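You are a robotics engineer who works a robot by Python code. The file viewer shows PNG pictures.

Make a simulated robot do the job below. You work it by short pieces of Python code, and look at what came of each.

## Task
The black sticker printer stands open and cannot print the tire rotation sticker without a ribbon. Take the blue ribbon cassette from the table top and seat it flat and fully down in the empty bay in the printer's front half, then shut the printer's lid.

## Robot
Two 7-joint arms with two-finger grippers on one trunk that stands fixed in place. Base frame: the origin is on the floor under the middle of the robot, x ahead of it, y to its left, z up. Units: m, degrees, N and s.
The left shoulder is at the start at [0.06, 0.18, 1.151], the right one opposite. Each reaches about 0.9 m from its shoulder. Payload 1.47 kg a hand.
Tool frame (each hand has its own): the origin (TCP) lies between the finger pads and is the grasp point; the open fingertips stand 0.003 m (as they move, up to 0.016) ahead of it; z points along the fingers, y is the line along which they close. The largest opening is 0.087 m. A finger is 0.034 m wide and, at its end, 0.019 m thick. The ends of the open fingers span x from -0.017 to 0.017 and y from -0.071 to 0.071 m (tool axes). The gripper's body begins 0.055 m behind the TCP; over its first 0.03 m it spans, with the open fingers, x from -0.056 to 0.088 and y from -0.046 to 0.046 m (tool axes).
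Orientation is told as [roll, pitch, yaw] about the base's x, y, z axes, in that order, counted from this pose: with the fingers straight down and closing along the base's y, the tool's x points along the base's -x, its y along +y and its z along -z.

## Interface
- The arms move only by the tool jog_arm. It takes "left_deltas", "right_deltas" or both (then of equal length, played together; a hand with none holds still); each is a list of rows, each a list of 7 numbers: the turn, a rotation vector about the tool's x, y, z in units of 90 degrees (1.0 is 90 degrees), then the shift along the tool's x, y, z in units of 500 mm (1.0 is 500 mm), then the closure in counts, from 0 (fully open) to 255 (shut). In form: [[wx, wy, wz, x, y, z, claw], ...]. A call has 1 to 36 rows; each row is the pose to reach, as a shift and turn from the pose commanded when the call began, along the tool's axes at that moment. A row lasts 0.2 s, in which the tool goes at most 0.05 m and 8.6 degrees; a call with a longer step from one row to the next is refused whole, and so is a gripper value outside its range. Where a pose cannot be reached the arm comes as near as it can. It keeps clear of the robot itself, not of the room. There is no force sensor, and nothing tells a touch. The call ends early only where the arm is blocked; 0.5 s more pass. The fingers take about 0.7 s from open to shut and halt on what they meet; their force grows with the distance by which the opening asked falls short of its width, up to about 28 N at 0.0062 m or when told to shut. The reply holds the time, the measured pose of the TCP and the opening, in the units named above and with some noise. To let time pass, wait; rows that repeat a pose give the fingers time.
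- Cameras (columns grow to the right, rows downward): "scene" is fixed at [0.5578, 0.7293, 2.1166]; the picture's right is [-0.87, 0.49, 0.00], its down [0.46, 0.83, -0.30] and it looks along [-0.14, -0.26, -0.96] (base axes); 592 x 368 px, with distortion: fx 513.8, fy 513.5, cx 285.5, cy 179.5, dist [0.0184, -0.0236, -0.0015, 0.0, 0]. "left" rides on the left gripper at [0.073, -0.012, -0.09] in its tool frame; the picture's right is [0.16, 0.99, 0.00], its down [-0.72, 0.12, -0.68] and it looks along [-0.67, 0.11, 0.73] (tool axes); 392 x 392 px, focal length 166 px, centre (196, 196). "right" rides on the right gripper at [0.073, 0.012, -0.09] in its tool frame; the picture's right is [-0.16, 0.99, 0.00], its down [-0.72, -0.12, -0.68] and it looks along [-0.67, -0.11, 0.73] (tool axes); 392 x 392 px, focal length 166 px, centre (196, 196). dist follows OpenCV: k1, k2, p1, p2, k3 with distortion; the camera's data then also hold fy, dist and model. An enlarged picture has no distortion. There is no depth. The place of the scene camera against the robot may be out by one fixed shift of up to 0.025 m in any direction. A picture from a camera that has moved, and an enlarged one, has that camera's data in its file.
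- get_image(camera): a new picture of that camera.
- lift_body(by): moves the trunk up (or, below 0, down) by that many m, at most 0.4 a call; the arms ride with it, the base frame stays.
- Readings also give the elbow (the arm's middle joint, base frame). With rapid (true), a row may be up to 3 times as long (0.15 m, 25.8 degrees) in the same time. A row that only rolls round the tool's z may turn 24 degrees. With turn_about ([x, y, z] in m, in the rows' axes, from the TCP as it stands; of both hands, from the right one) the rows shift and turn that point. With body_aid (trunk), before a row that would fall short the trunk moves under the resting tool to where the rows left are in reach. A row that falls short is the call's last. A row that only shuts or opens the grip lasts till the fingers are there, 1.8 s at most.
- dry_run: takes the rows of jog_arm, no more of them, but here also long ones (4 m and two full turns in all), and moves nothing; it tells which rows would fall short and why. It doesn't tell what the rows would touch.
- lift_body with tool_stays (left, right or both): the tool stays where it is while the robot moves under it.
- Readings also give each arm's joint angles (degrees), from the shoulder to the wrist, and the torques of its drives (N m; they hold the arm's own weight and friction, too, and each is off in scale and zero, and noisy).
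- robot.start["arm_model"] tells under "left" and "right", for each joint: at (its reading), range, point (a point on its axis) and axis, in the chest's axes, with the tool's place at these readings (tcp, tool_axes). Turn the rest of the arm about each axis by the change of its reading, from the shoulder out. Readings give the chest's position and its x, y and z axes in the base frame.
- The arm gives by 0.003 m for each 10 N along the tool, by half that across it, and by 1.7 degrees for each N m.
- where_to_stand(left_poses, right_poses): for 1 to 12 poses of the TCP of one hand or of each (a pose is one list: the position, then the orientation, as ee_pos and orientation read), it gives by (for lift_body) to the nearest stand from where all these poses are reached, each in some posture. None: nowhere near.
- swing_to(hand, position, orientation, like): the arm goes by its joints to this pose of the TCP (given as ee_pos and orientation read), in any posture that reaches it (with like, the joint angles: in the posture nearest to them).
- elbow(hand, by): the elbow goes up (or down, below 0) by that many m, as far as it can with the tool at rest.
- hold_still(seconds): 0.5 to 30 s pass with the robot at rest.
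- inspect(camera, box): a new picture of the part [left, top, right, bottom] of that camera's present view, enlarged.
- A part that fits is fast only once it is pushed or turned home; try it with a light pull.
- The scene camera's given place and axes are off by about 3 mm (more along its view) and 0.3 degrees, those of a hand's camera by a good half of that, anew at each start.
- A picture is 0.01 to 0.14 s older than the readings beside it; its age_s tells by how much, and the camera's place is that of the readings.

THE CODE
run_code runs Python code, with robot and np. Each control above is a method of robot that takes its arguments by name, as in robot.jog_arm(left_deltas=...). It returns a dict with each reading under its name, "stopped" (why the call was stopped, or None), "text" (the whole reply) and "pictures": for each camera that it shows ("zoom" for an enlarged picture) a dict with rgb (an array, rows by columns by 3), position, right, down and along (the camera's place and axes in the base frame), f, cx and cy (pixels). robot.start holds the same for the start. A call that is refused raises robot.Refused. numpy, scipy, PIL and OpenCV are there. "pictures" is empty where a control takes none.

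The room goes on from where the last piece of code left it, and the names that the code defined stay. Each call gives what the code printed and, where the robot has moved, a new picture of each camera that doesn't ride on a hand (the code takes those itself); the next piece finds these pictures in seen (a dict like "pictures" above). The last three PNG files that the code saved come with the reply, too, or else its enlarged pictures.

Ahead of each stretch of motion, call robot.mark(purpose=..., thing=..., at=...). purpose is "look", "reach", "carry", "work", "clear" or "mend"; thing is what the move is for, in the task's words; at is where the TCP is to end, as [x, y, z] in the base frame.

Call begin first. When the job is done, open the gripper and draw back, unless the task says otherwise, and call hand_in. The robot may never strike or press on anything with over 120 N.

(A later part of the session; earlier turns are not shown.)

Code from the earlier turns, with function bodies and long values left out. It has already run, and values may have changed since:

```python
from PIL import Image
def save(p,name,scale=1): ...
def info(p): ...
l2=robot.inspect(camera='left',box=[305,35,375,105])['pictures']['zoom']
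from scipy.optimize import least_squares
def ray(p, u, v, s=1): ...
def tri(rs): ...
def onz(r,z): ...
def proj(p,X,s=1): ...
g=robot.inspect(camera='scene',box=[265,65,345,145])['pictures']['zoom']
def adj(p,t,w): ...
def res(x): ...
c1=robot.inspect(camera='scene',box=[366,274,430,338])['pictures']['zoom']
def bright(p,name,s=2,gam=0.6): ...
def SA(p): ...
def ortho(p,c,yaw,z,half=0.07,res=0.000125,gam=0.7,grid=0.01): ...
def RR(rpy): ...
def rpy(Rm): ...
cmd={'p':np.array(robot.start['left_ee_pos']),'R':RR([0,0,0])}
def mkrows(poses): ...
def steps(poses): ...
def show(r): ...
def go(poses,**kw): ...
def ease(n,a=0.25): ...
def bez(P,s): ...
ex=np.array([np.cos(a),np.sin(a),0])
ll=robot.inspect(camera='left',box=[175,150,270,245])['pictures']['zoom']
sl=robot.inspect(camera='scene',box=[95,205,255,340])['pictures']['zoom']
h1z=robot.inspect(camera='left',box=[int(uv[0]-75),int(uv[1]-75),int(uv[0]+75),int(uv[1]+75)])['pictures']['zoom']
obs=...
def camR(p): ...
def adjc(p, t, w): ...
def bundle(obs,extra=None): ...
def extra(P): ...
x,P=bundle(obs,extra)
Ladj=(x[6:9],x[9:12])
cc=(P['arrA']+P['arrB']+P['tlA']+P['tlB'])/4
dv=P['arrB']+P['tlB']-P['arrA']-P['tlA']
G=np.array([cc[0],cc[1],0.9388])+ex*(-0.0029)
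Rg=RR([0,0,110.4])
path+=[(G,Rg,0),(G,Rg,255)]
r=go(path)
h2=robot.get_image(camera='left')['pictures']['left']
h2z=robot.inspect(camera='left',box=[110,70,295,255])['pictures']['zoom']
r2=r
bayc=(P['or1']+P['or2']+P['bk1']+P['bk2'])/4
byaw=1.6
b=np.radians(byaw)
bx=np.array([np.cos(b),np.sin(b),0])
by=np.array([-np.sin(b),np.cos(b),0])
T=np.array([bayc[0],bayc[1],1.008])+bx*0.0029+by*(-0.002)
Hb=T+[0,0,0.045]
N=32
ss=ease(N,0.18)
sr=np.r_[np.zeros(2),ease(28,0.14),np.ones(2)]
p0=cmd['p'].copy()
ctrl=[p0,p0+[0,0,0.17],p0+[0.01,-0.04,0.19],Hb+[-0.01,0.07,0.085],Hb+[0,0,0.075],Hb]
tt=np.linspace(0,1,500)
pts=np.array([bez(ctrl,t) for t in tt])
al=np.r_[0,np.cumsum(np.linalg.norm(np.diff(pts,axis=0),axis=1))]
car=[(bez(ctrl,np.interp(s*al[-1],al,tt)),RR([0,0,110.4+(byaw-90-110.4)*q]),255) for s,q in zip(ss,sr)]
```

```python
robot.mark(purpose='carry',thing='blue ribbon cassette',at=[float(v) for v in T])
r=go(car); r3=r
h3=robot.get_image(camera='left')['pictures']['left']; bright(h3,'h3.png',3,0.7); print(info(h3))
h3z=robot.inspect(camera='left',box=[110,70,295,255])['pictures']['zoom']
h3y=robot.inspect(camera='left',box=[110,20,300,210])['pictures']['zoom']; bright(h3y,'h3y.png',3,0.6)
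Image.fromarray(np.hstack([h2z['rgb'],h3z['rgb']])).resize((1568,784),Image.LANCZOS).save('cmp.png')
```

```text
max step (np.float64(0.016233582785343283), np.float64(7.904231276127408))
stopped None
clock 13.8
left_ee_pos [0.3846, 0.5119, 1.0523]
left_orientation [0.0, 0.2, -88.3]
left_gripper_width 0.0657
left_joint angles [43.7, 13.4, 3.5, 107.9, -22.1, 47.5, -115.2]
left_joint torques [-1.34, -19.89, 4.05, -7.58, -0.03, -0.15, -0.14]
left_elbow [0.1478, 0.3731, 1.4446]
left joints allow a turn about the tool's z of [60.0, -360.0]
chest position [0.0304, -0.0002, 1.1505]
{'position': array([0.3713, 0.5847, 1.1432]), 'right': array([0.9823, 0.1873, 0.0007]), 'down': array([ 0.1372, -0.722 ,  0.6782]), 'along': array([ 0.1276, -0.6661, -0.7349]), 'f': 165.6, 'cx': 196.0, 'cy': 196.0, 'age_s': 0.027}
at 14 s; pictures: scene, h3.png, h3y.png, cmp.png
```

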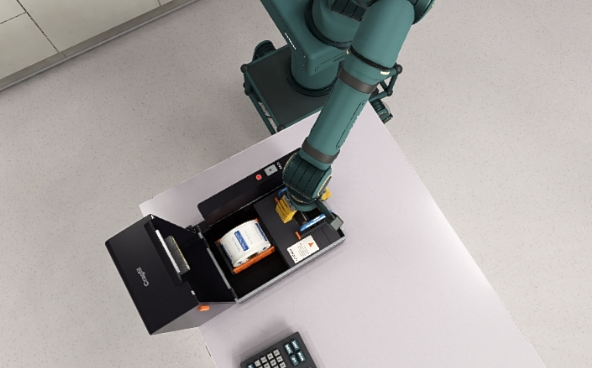

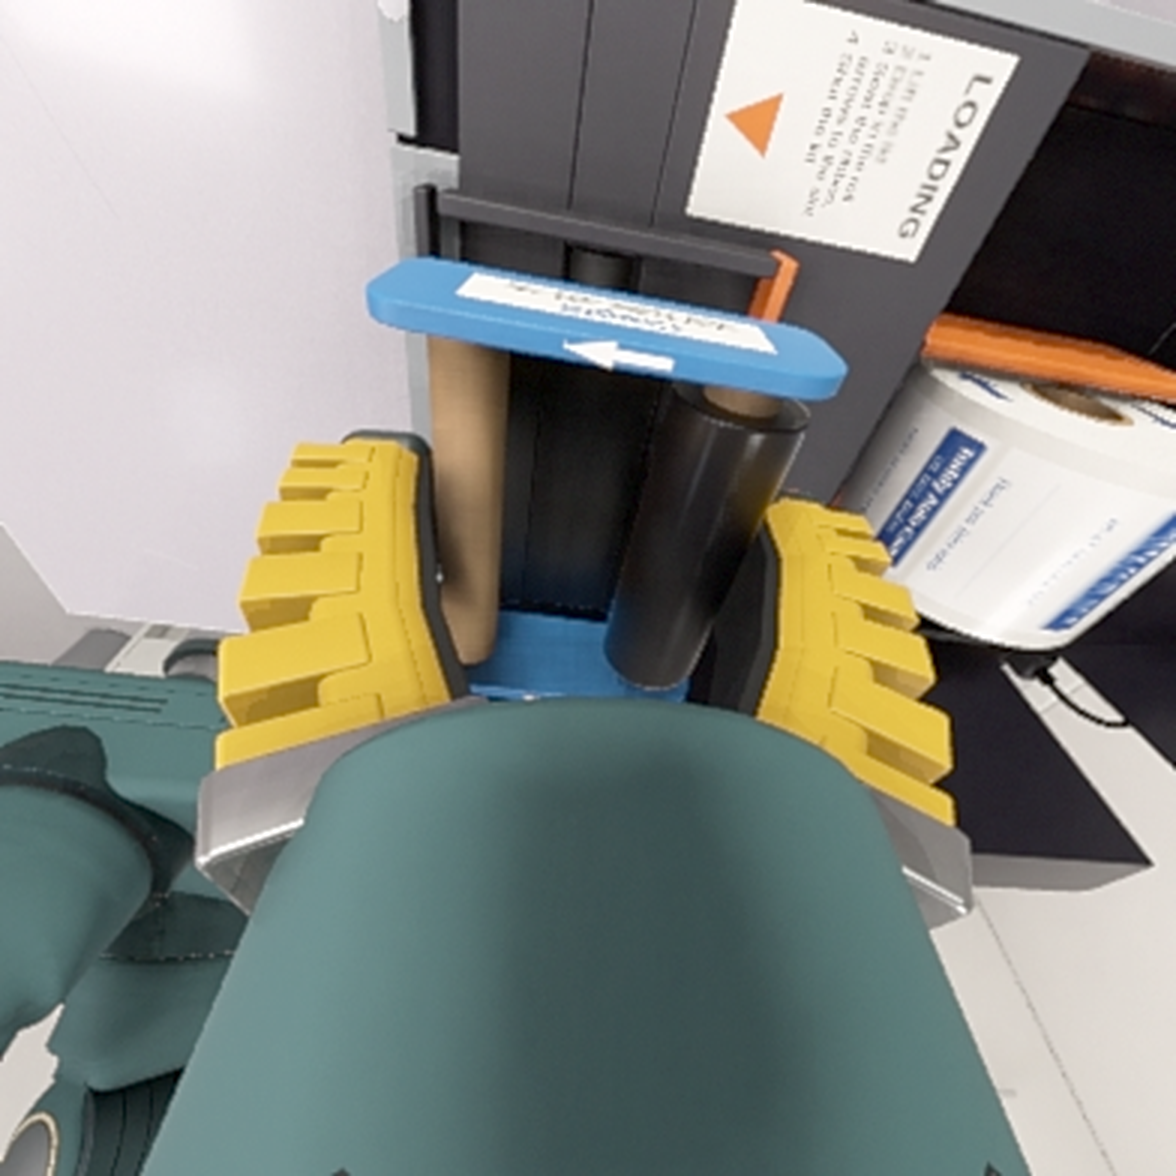

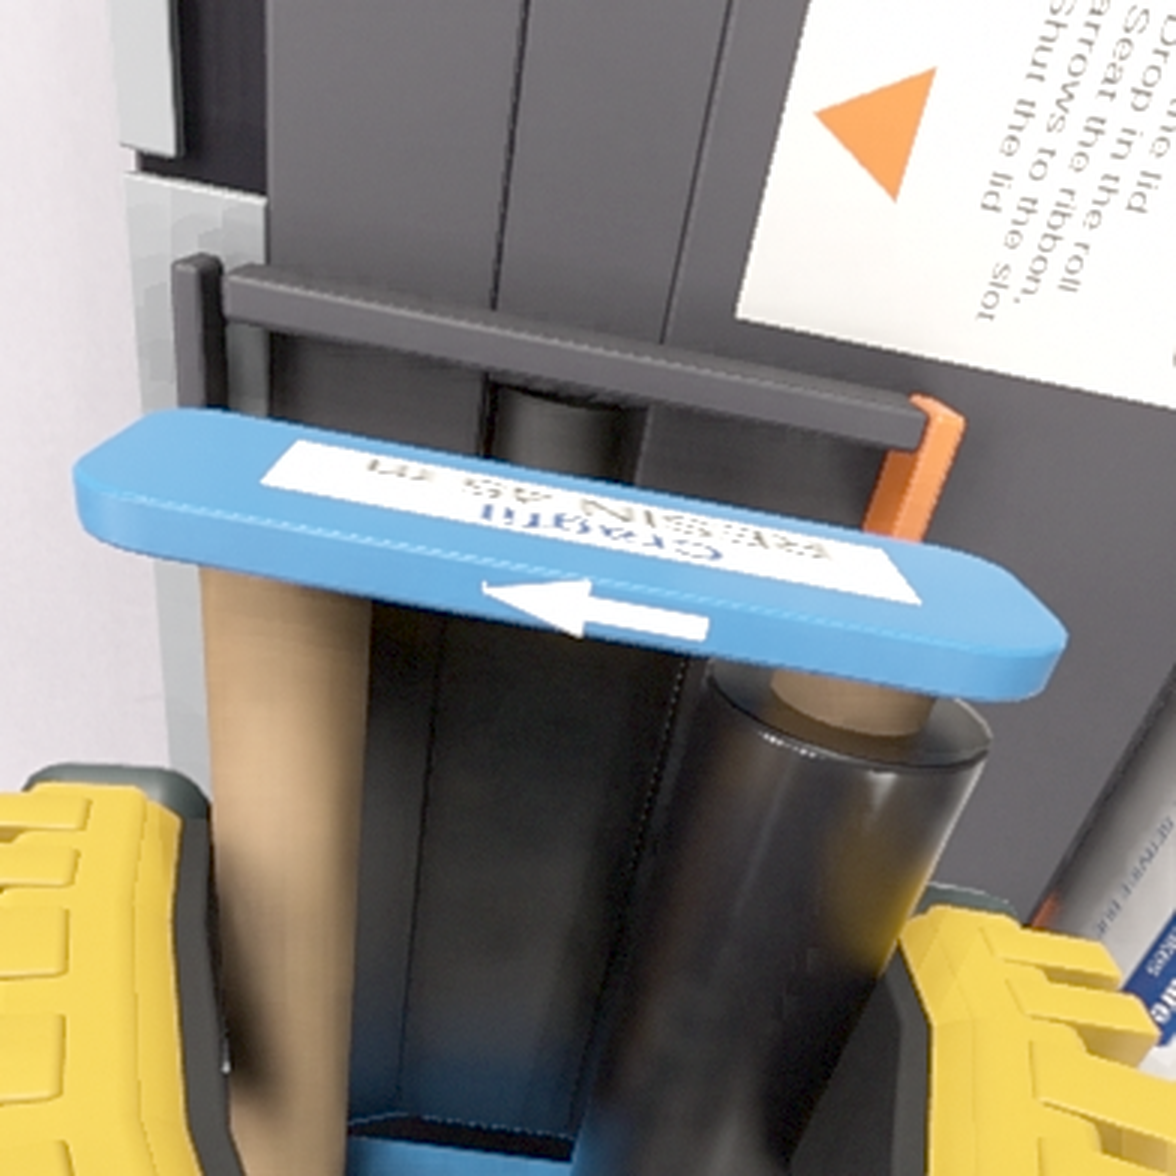

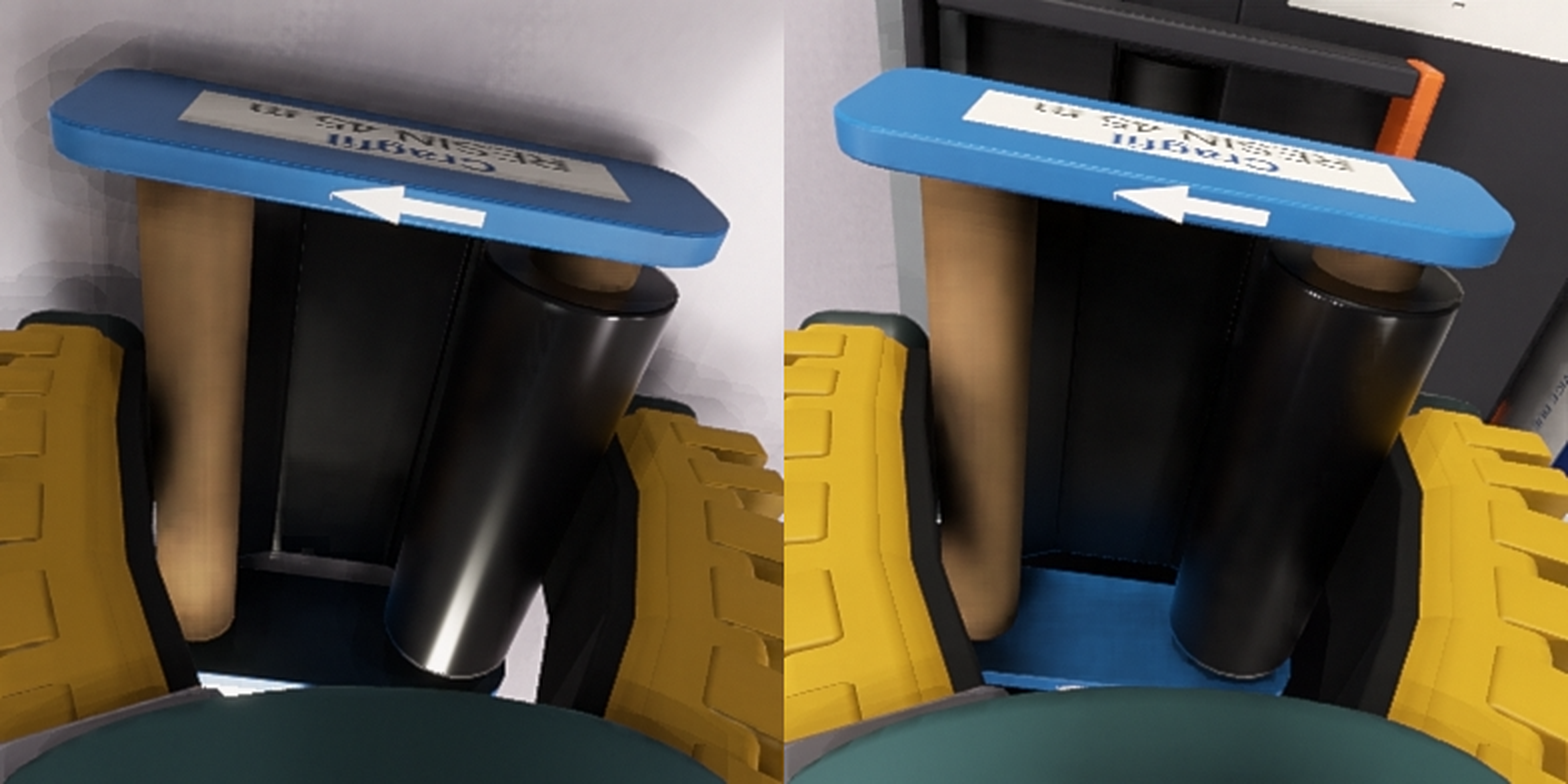

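```python
obs+=[('lab2','L',h3y,(736,317),3,1.5),('tip','L',h3y,(815,113),3,1.5),('lab1','L',h3,(915,262),3,1),('lab4','L',h3,(1019,56),3,1)]
x,P=bundle(obs,extra)
Sadj=(x[:3],x[3:6]);Ladj=(x[6:9],x[9:12])
def LA(p): return adjc(p,*Ladj)
s3=robot.inspect(camera='scene',box=[270,190,350,260])['pictures']['zoom']; bright(s3,'s3.png',3,0.7)
bayc=(P['or1']+P['or2']+P['bk1']+P['bk2'])/4; print('bay',bayc)
ztop=P['arrA'][2]-r2['left_ee_pos'][2]+r3['left_ee_pos'][2]; print(ztop)
Image.fromarray(ortho(LA(h3y),bayc,byaw,ztop)).save('o1.png')
Image.fromarray(ortho(LA(h3y),bayc,byaw,P['tip'][2]+0.008)).save('o2.png')
```

```text
[[-0.0054  0.0049 -0.0135 -0.0012  0.0006 -0.0005]
 [-0.0005  0.0028  0.0033 -0.0008  0.0004  0.0005]
 [ 0.0008  0.0005 -0.0003 -0.0008  0.0019  0.0008]
 [-0.      0.      0.      0.0002  0.0003  0.0003]
 [ 0.      0.0001  0.      0.0003 -0.0002  0.0001]
 [ 0.      0.0001  0.0001  0.0002  0.     -0.    ]
 [ 0.     -0.0002 -0.0001 -0.0002  0.     -0.0003]] 11.810089364582751
arrA [0.3247 0.7536 0.9523]
arrB [0.2938 0.836  0.9523]
bk1 [0.3396 0.4663 0.9993]
bk2 [0.3369 0.5559 0.9988]
lab1 [0.4582 0.5712 0.9925]
lab2 [0.398  0.57   0.9924]
lab3 [0.3971 0.6059 0.9924]
lab4 [0.4571 0.6078 0.9924]
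led [0.4444 0.4255 1.085 ]
mag [0.3302 0.5911 0.9922]
or1 [0.4257 0.4686 0.998 ]
or2 [0.4231 0.5587 0.9984]
tc [0.7099 0.2979 0.9219]
tip [0.4009 0.588  0.9924]
tlA [0.3099 0.7479 0.9523]
tlB [0.2792 0.8305 0.9523]
bay [0.3813 0.5124 0.9986]
1.0653011321680383
at 14 s; pictures: s3.png, o1.png, o2.png
```

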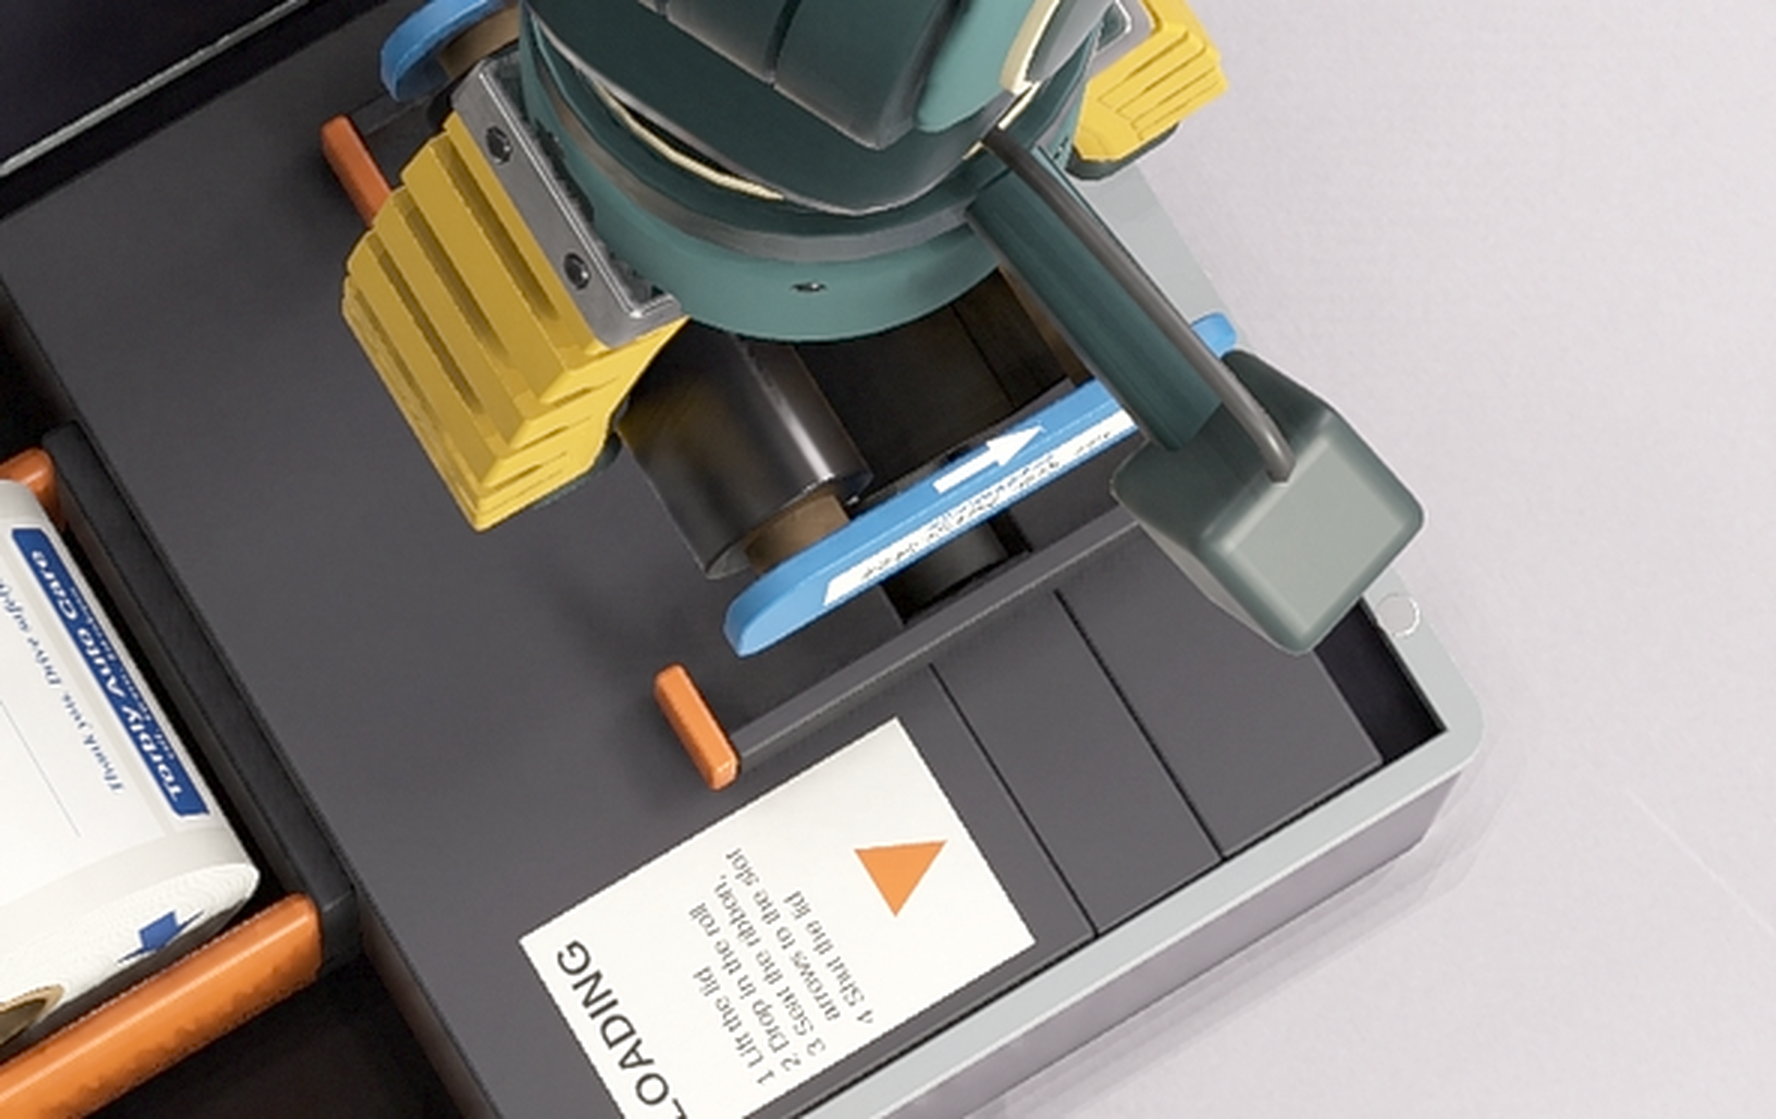

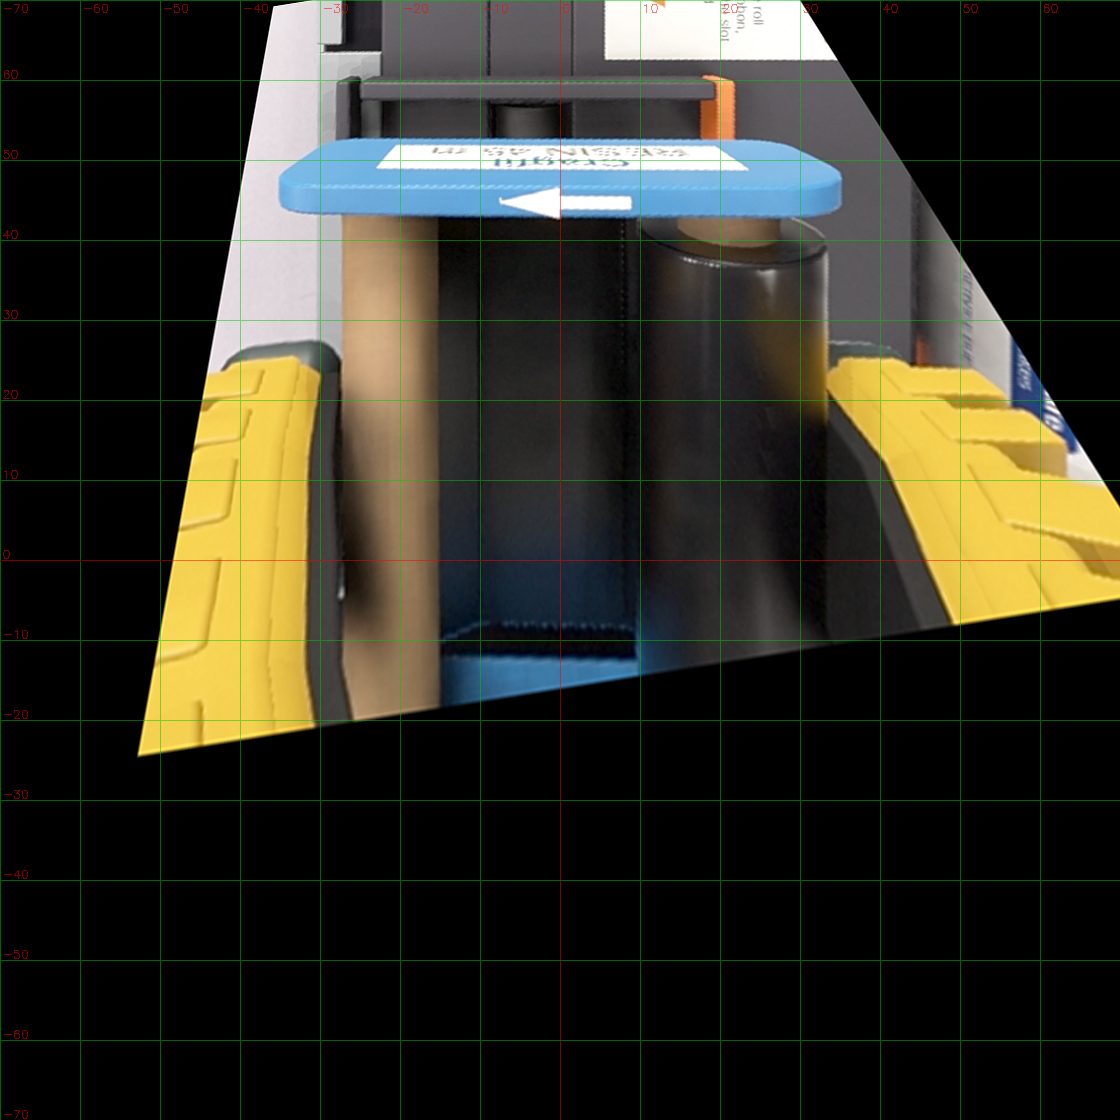

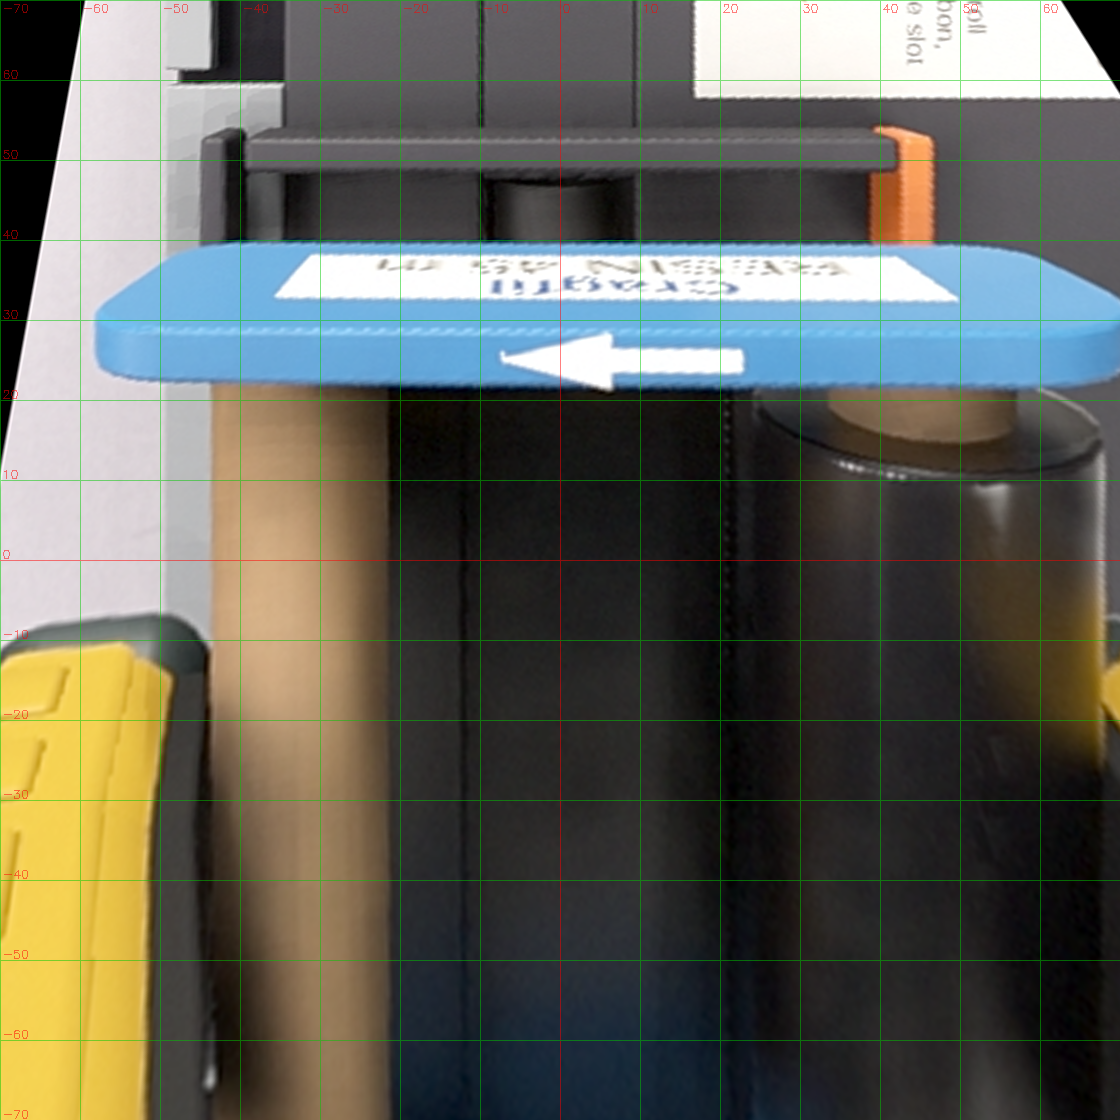

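```python
print(tri([ray(SA(s3),1046,427,3),ray(LA(h3y),485,589,3)]),tri([ray(SA(s3),936,488,3),ray(LA(h3y),708,629,3)]))
p0=cmd['p'].copy(); Rb=cmd['R']
T=p0+by*(-0.0012)+[0,0,-0.0455]
robot.mark(purpose='carry',thing='blue ribbon cassette',at=[float(v) for v in T])
fr=[0.12,0.35,0.58,0.75,0.87,0.95,1.0]
path=[(p0+by*(-0.0012)*min(1,f*2.5)+np.array([0,0,-0.0455*f]),Rb,255) for f in fr]
r=go(path); r4=r
h4y=robot.inspect(camera='left',box=[110,20,300,210])['pictures']['zoom']; bright(h4y,'h4y.png',3,0.6)
s4=robot.inspect(camera='scene',box=[270,190,350,260])['pictures']['zoom']; bright(s4,'s4.png',3,0.7)
```

```text
(array([0.3727, 0.5574, 1.0667]), [array([-0., -0.,  0.]), array([ 0.,  0., -0.])]) (array([0.3889, 0.5573, 1.0655]), [array([ 0.    ,  0.0001, -0.    ]), array([-0.    , -0.0001,  0.    ])])
max step (np.float64(0.01048772258405031), np.float64(0.0))
stopped None
clock 15.5
left_ee_pos [0.3842, 0.5107, 1.0086]
left_orientation [-0.1, 0.2, -88.3]
left_gripper_width 0.0659
left_joint angles [44.0, 18.0, 2.3, 109.6, -24.0, 41.3, -113.4]
left_joint torques [-1.29, -19.88, 4.08, -6.92, -0.04, 0.0, -0.17]
left_elbow [0.1662, 0.3882, 1.4299]
left joints allow a turn about the tool's z of [70.0, -360.0]
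chest position [0.0303, -0.0002, 1.1505]
at 16 s; pictures: scene, h4y.png, s4.png
```

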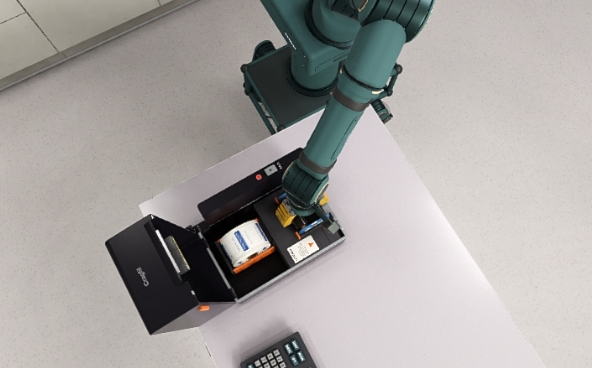

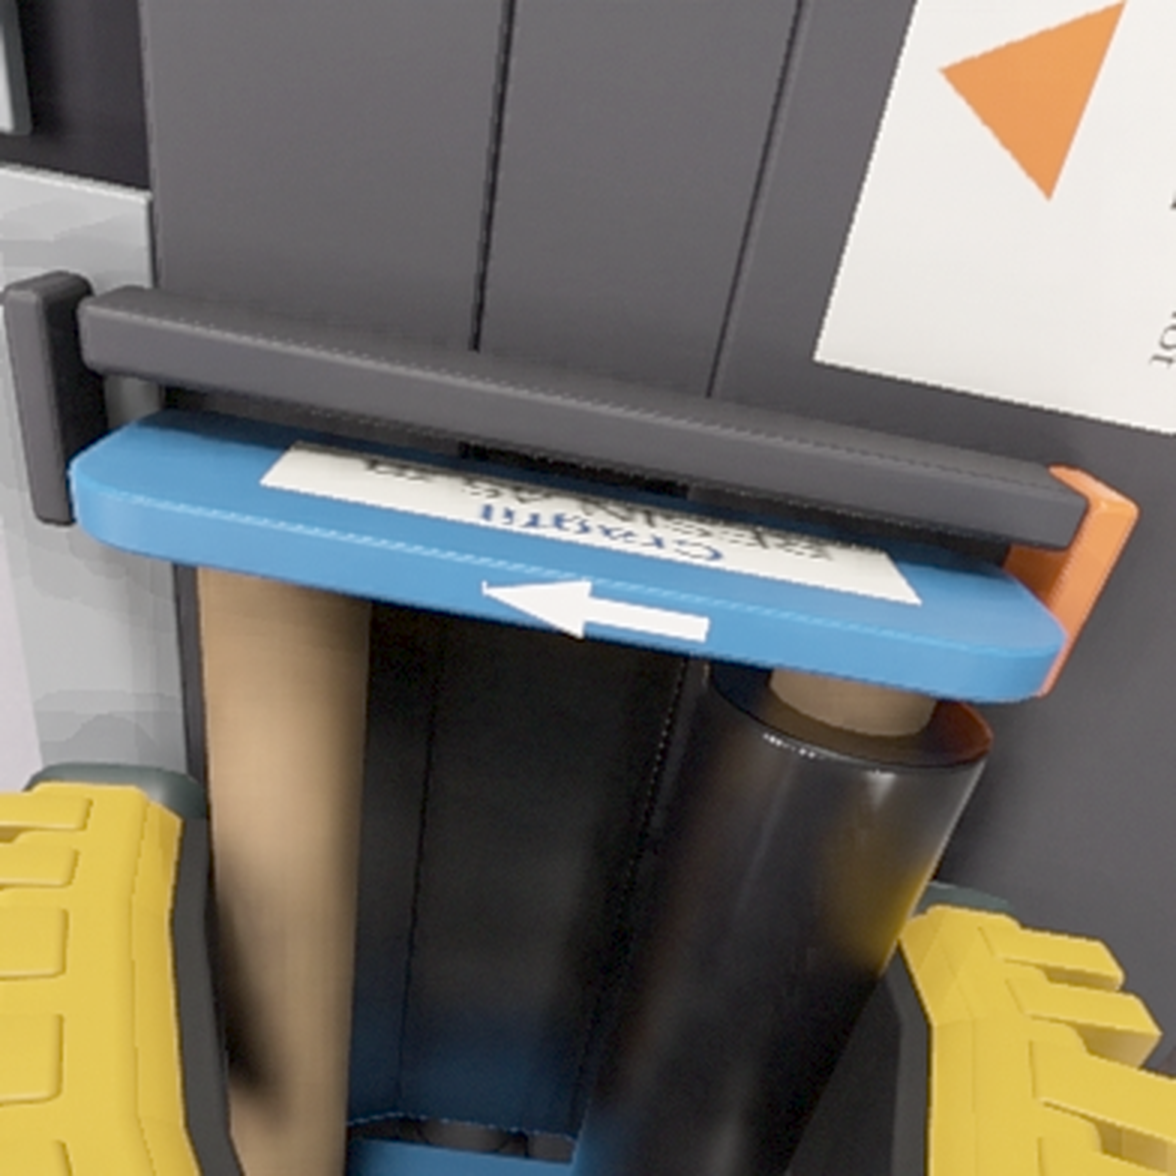

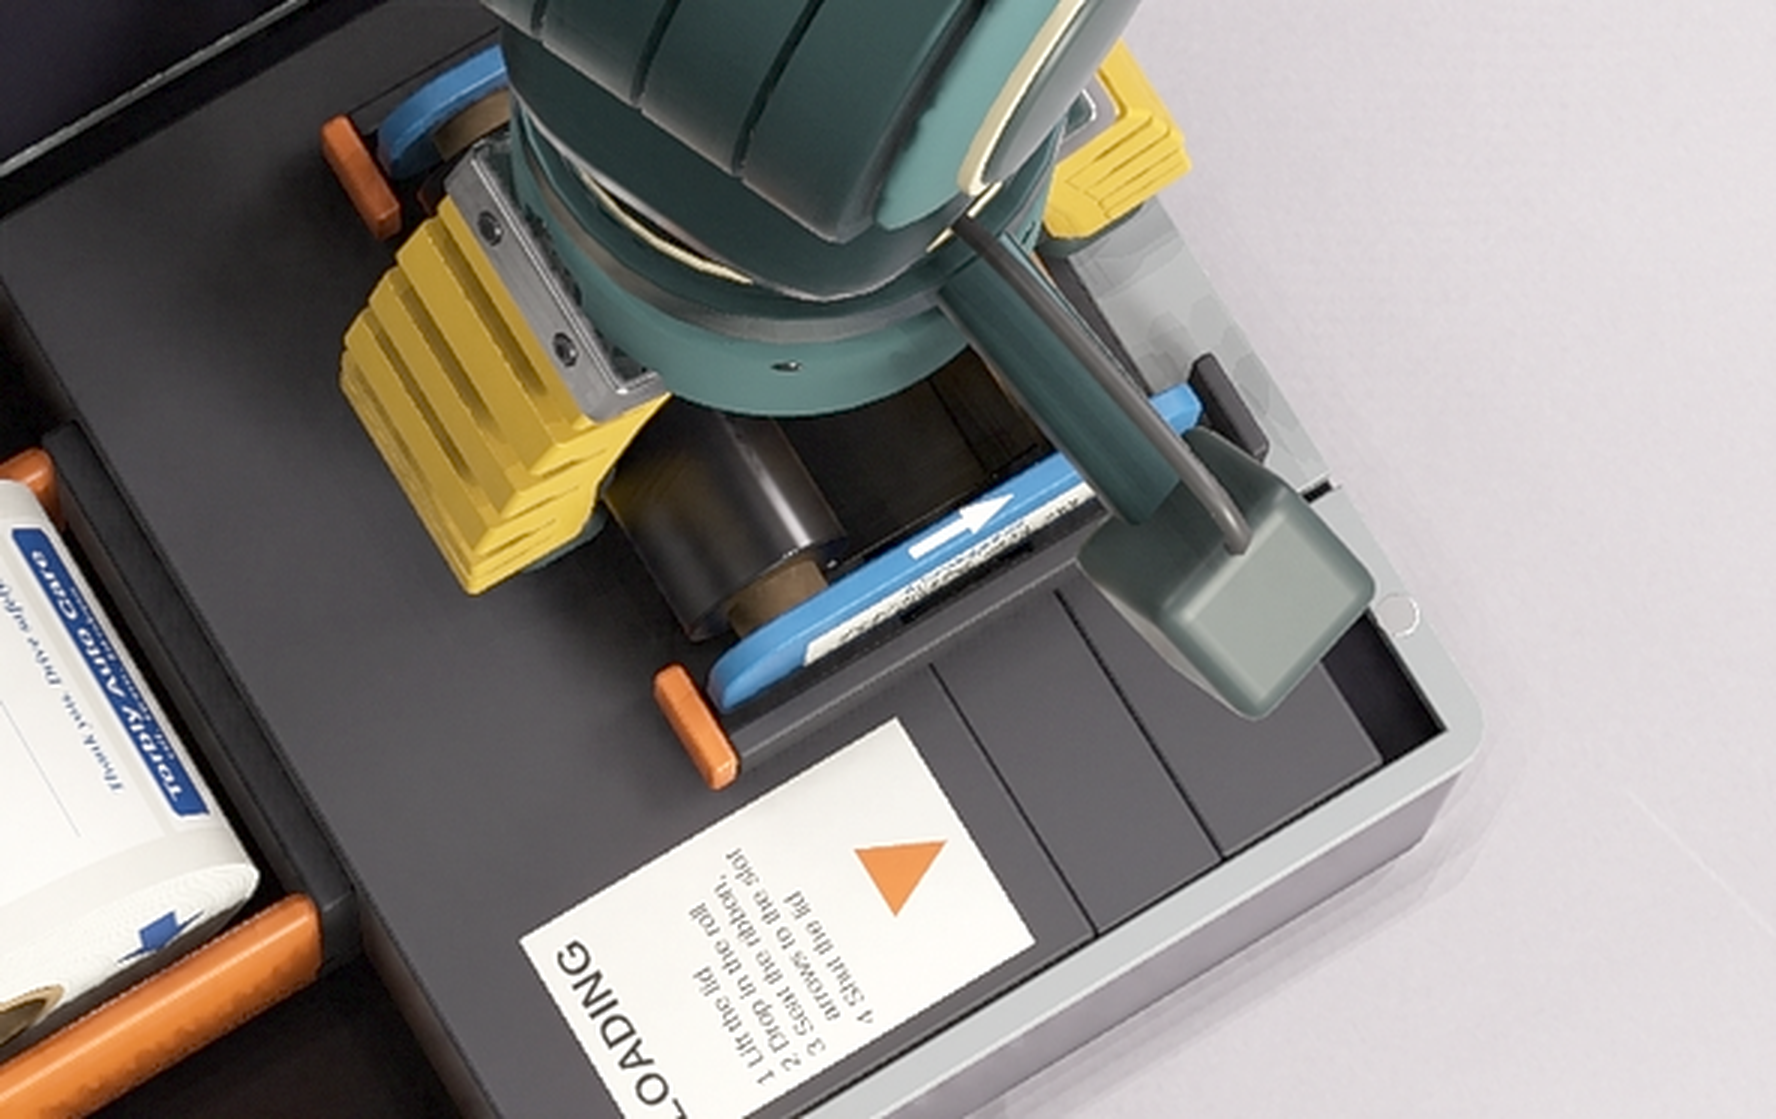

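```python
def pf(X): d=np.array(X)-np.array([bayc[0],bayc[1],0]); return np.array([d@bx,d@by,X[2]])
def fp(q): return np.array([bayc[0],bayc[1],0])+q[0]*bx+q[1]*by+np.array([0,0,q[2]])
for n,a_,b_ in [('h1a',(1110,277),(275,160)),('h1b',(1150,357),(357,167)),('h2a',(1340,697),(712,205)),('h2b',(1385,777),(792,213)),('ph1',(862,262),(375,872)),('ph2',(1005,525),(667,897))]:
    X,e=tri([ray(SA(sl),*a_,3),ray(LA(ll),*b_,3)]); print(n,pf(X),e[0])
def ony(r,yy):
    o,d=r; t=(yy-(o-bayc)@by)/(d@by); return pf(o+t*d)
for uv in [(1420,805),(1770,600)]: print('rim',pf(onz(ray(SA(sl),*uv,3),0.9925)))
for yy in (0.102,0.105):
  for n,uv in [('hinge',(1392,812)),('frontbot',(1083,820)),('fronttop',(685,1077)),('reartop',(1085,1005)),('knob',(1100,862)),('knob2',(1165,855))]: print(yy,n,ony(ray(SA(sl),*uv,3),yy))
for yy in (-0.071,):
  for n,uv in [('frontbot',(683,75)),('fronttop',(308,320))]: print(yy,n,ony(ray(SA(sl),*uv,3),yy))
```

```text
h1a [ 0.2264 -0.0571  0.9936] [-0.0002  0.0003 -0.0001]
h1b [ 0.2275 -0.0337  0.9906] [-0.0002  0.0002 -0.0001]
h2a [0.227  0.0686 0.9904] [-0.0002  0.0002 -0.    ]
h2b [0.2268 0.092  0.9902] [-0.0002  0.0002 -0.    ]
ph1 [ 0.2602 -0.0322  1.2149] [-0.  0. -0.]
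ph2 [0.2601 0.0317 1.2148] [ 0.0003 -0.0005  0.0001]
rim [0.2226 0.1026 0.9925]
rim [0.12   0.1038 0.9925]
0.102 hinge [0.2289 0.102  1.0066]
0.102 frontbot [0.2669 0.102  1.2784]
0.102 fronttop [0.3572 0.102  1.2537]
0.102 reartop [0.3192 0.102  0.9888]
0.102 knob [0.2749 0.102  1.2131]
0.102 knob2 [0.2673 0.102  1.1681]
0.105 hinge [0.2276 0.105  1.0352]
0.105 frontbot [0.2646 0.105  1.2999]
0.105 fronttop [0.3525 0.105  1.2758]
0.105 reartop [0.3155 0.105  1.0179]
0.105 knob [0.2724 0.105  1.2363]
0.105 knob2 [0.2649 0.105  1.1925]
-0.071 frontbot [ 0.2693 -0.071   1.2643]
-0.071 fronttop [ 0.3597 -0.071   1.244 ]
at 16 s; pictures: none, as the robot has not moved
```

```python
s5=robot.inspect(camera='scene',box=[135,208,215,300])['pictures']['zoom']; bright(s5,'s5.png',3,0.55)
s6=robot.inspect(camera='scene',box=[160,258,225,320])['pictures']['zoom']; bright(s6,'s6.png',3,0.55)
h4=robot.get_image(camera='left')['pictures']['left']; bright(h4,'h4.png',2,0.6)
```

```text
at 16 s; pictures: s5.png, s6.png, h4.png
```

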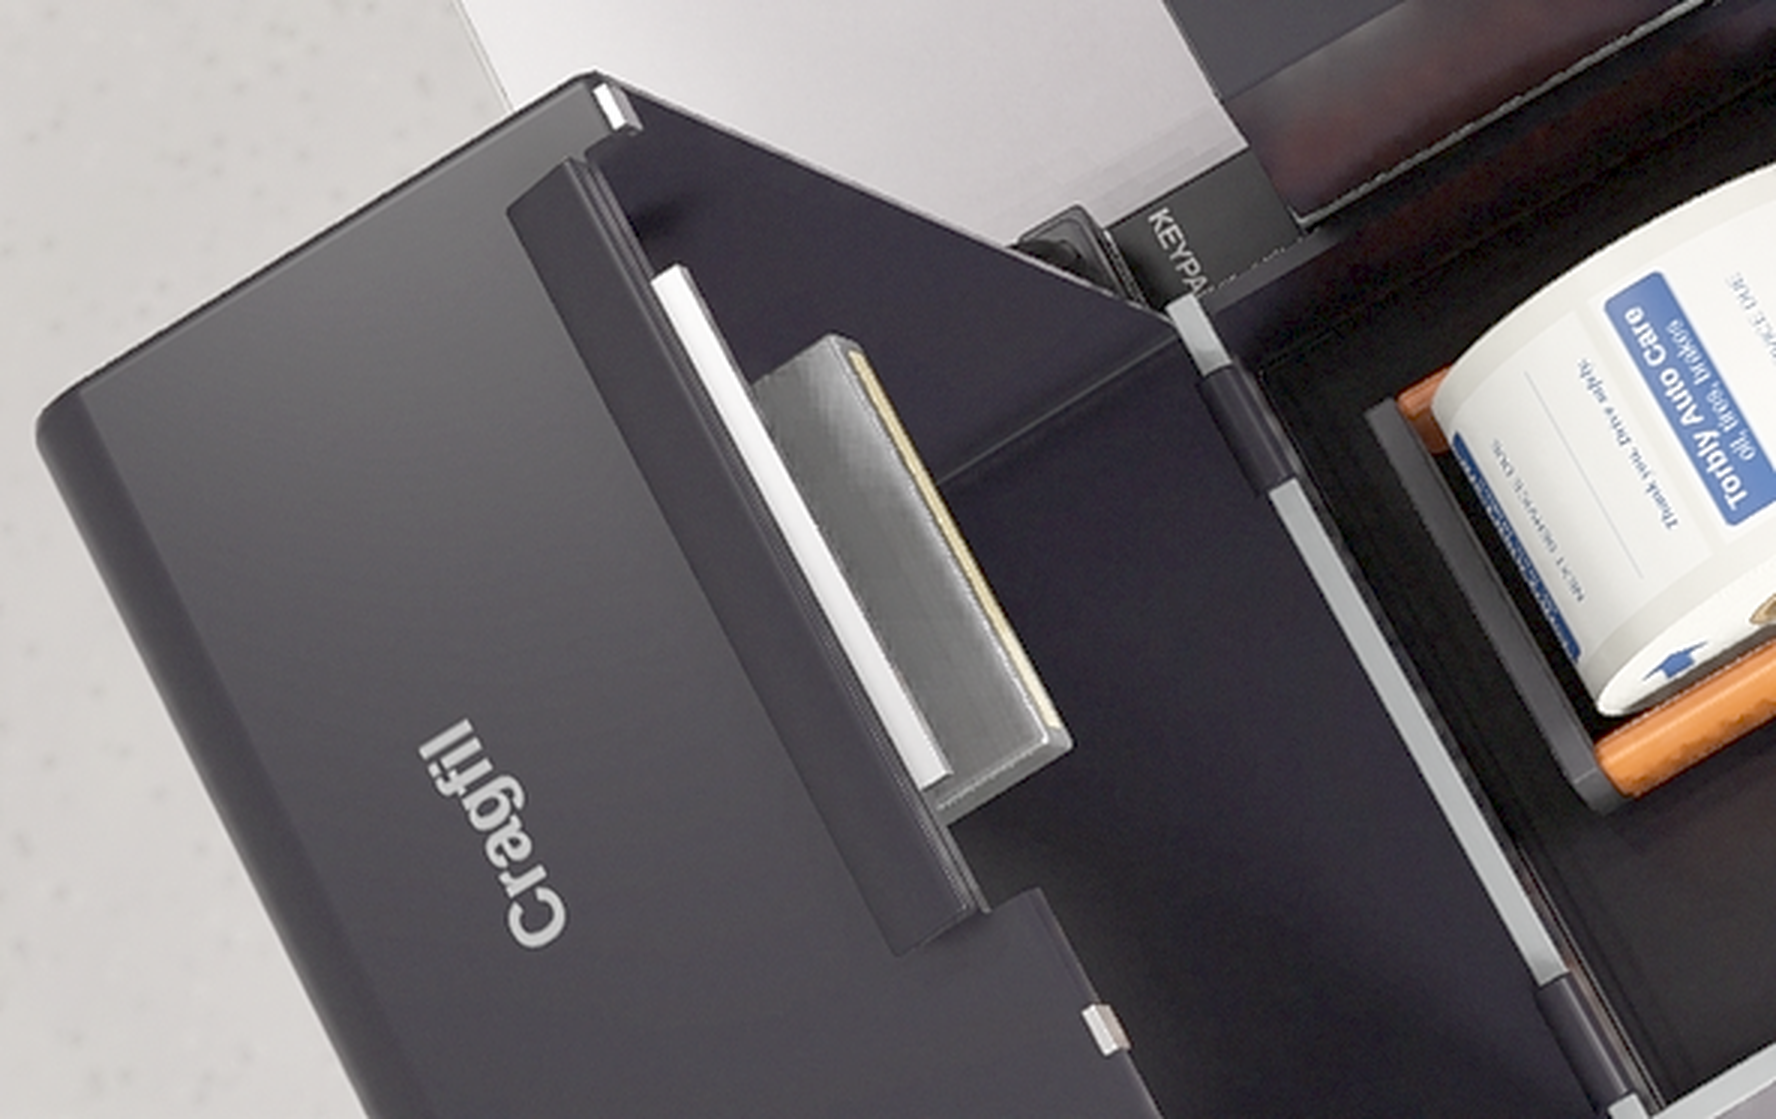

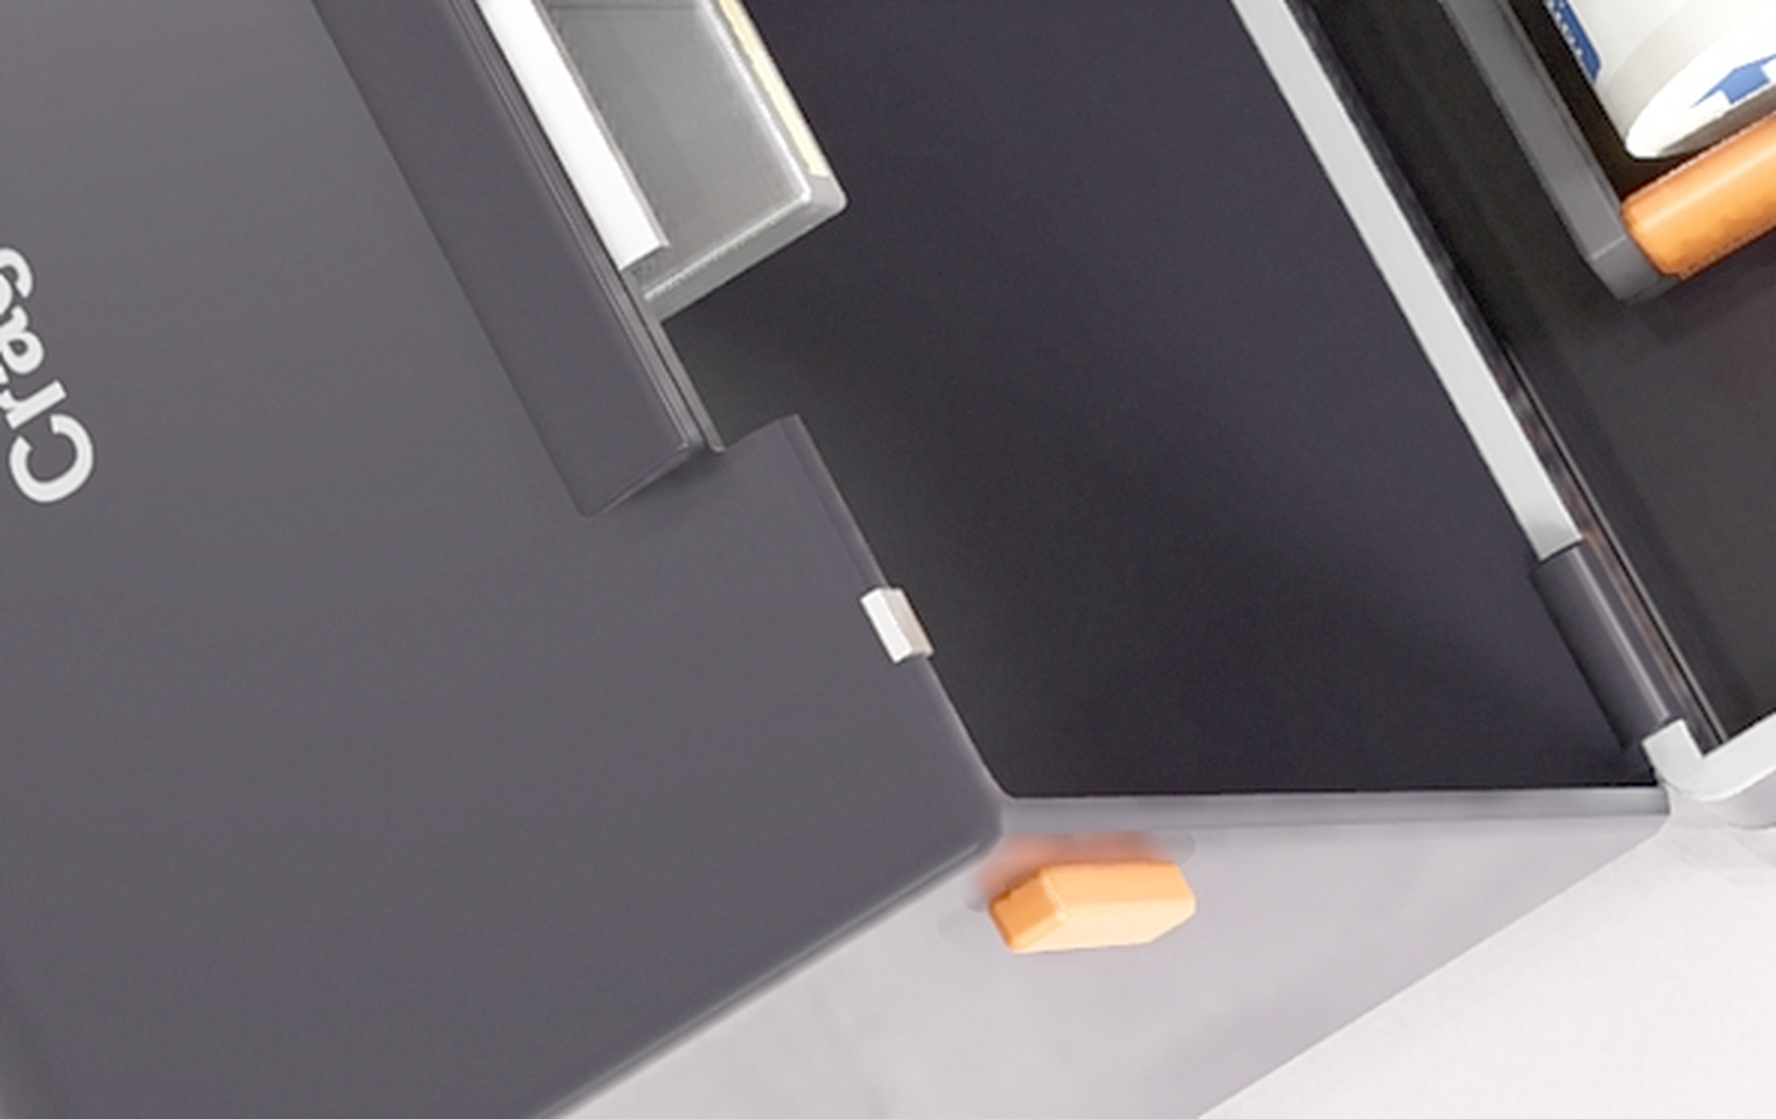

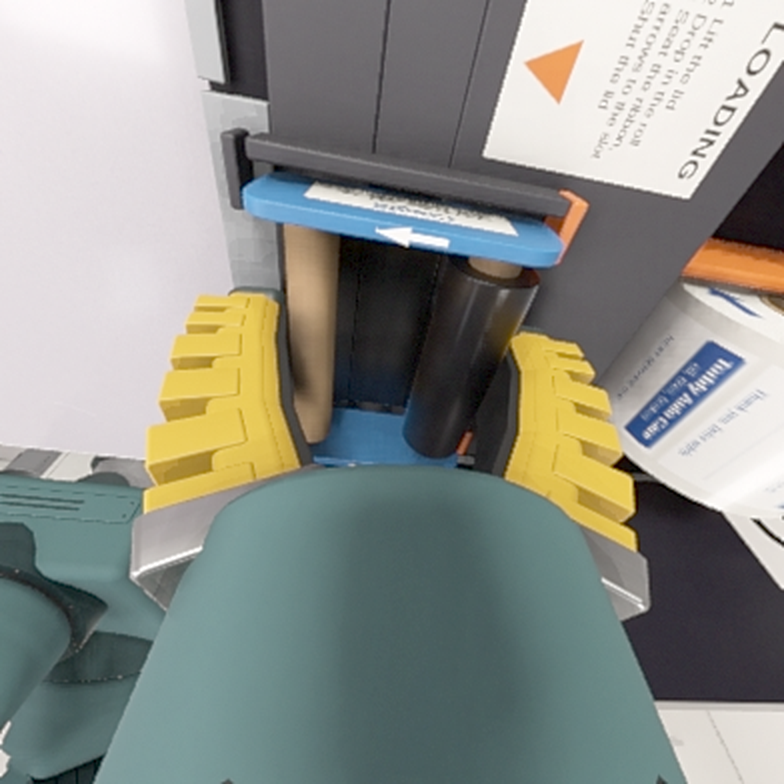

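```python
T2=cmd['p']+[0,0,-0.0025]
robot.mark(purpose='carry',thing='blue ribbon cassette',at=[float(v) for v in T2])
r=go([(T2,Rb,255)])
h5y=robot.inspect(camera='left',box=[110,20,300,210])['pictures']['zoom']
robot.mark(purpose='clear',thing='blue ribbon cassette',at=[float(v) for v in T2])
r=go([(T2,Rb,0)])
h6y=robot.inspect(camera='left',box=[110,20,300,210])['pictures']['zoom']
bright({'rgb':np.hstack([h5y['rgb'],h6y['rgb']])},'cmp.png',2,0.6)
h6=robot.inspect(camera='left',box=[110,70,295,255])['pictures']['zoom']; bright(h6,'h6.png',3,0.6)
s6b=robot.inspect(camera='scene',box=[265,180,350,255])['pictures']['zoom']; bright(s6b,'s6.png',3,0.7)
```

```text
max step (np.float64(0.0024999999999999467), np.float64(0.0))
stopped None
clock 16.0
left_ee_pos [0.3845, 0.5094, 1.0083]
left_orientation [-0.2, -0.1, -88.4]
left_gripper_width 0.067
left_joint angles [44.0, 18.2, 2.3, 109.4, -24.0, 41.4, -113.5]
left_joint torques [-1.09, -18.5, 3.58, -6.07, -0.01, -0.01, -0.14]
left_elbow [0.1673, 0.3884, 1.4299]
left joints allow a turn about the tool's z of [70.0, -360.0]
chest position [0.0303, -0.0003, 1.1506]
max step (np.float64(0.0), np.float64(0.0))
stopped None
clock 16.6
left_ee_pos [0.3844, 0.5098, 1.0043]
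left_orientation [-0.3, -0.2, -88.3]
left_gripper_width 0.0869
left_joint angles [43.9, 18.4, 2.3, 109.4, -24.1, 41.2, -113.3]
left_joint torques [-1.18, -20.84, 4.02, -6.27, -0.03, -0.13, -0.18]
left_elbow [0.1697, 0.3873, 1.4295]
left joints allow a turn about the tool's z of [70.0, -360.0]
chest position [0.0304, 0.0, 1.1505]
at 17 s; pictures: scene, cmp.png, h6.png, s6.png
```

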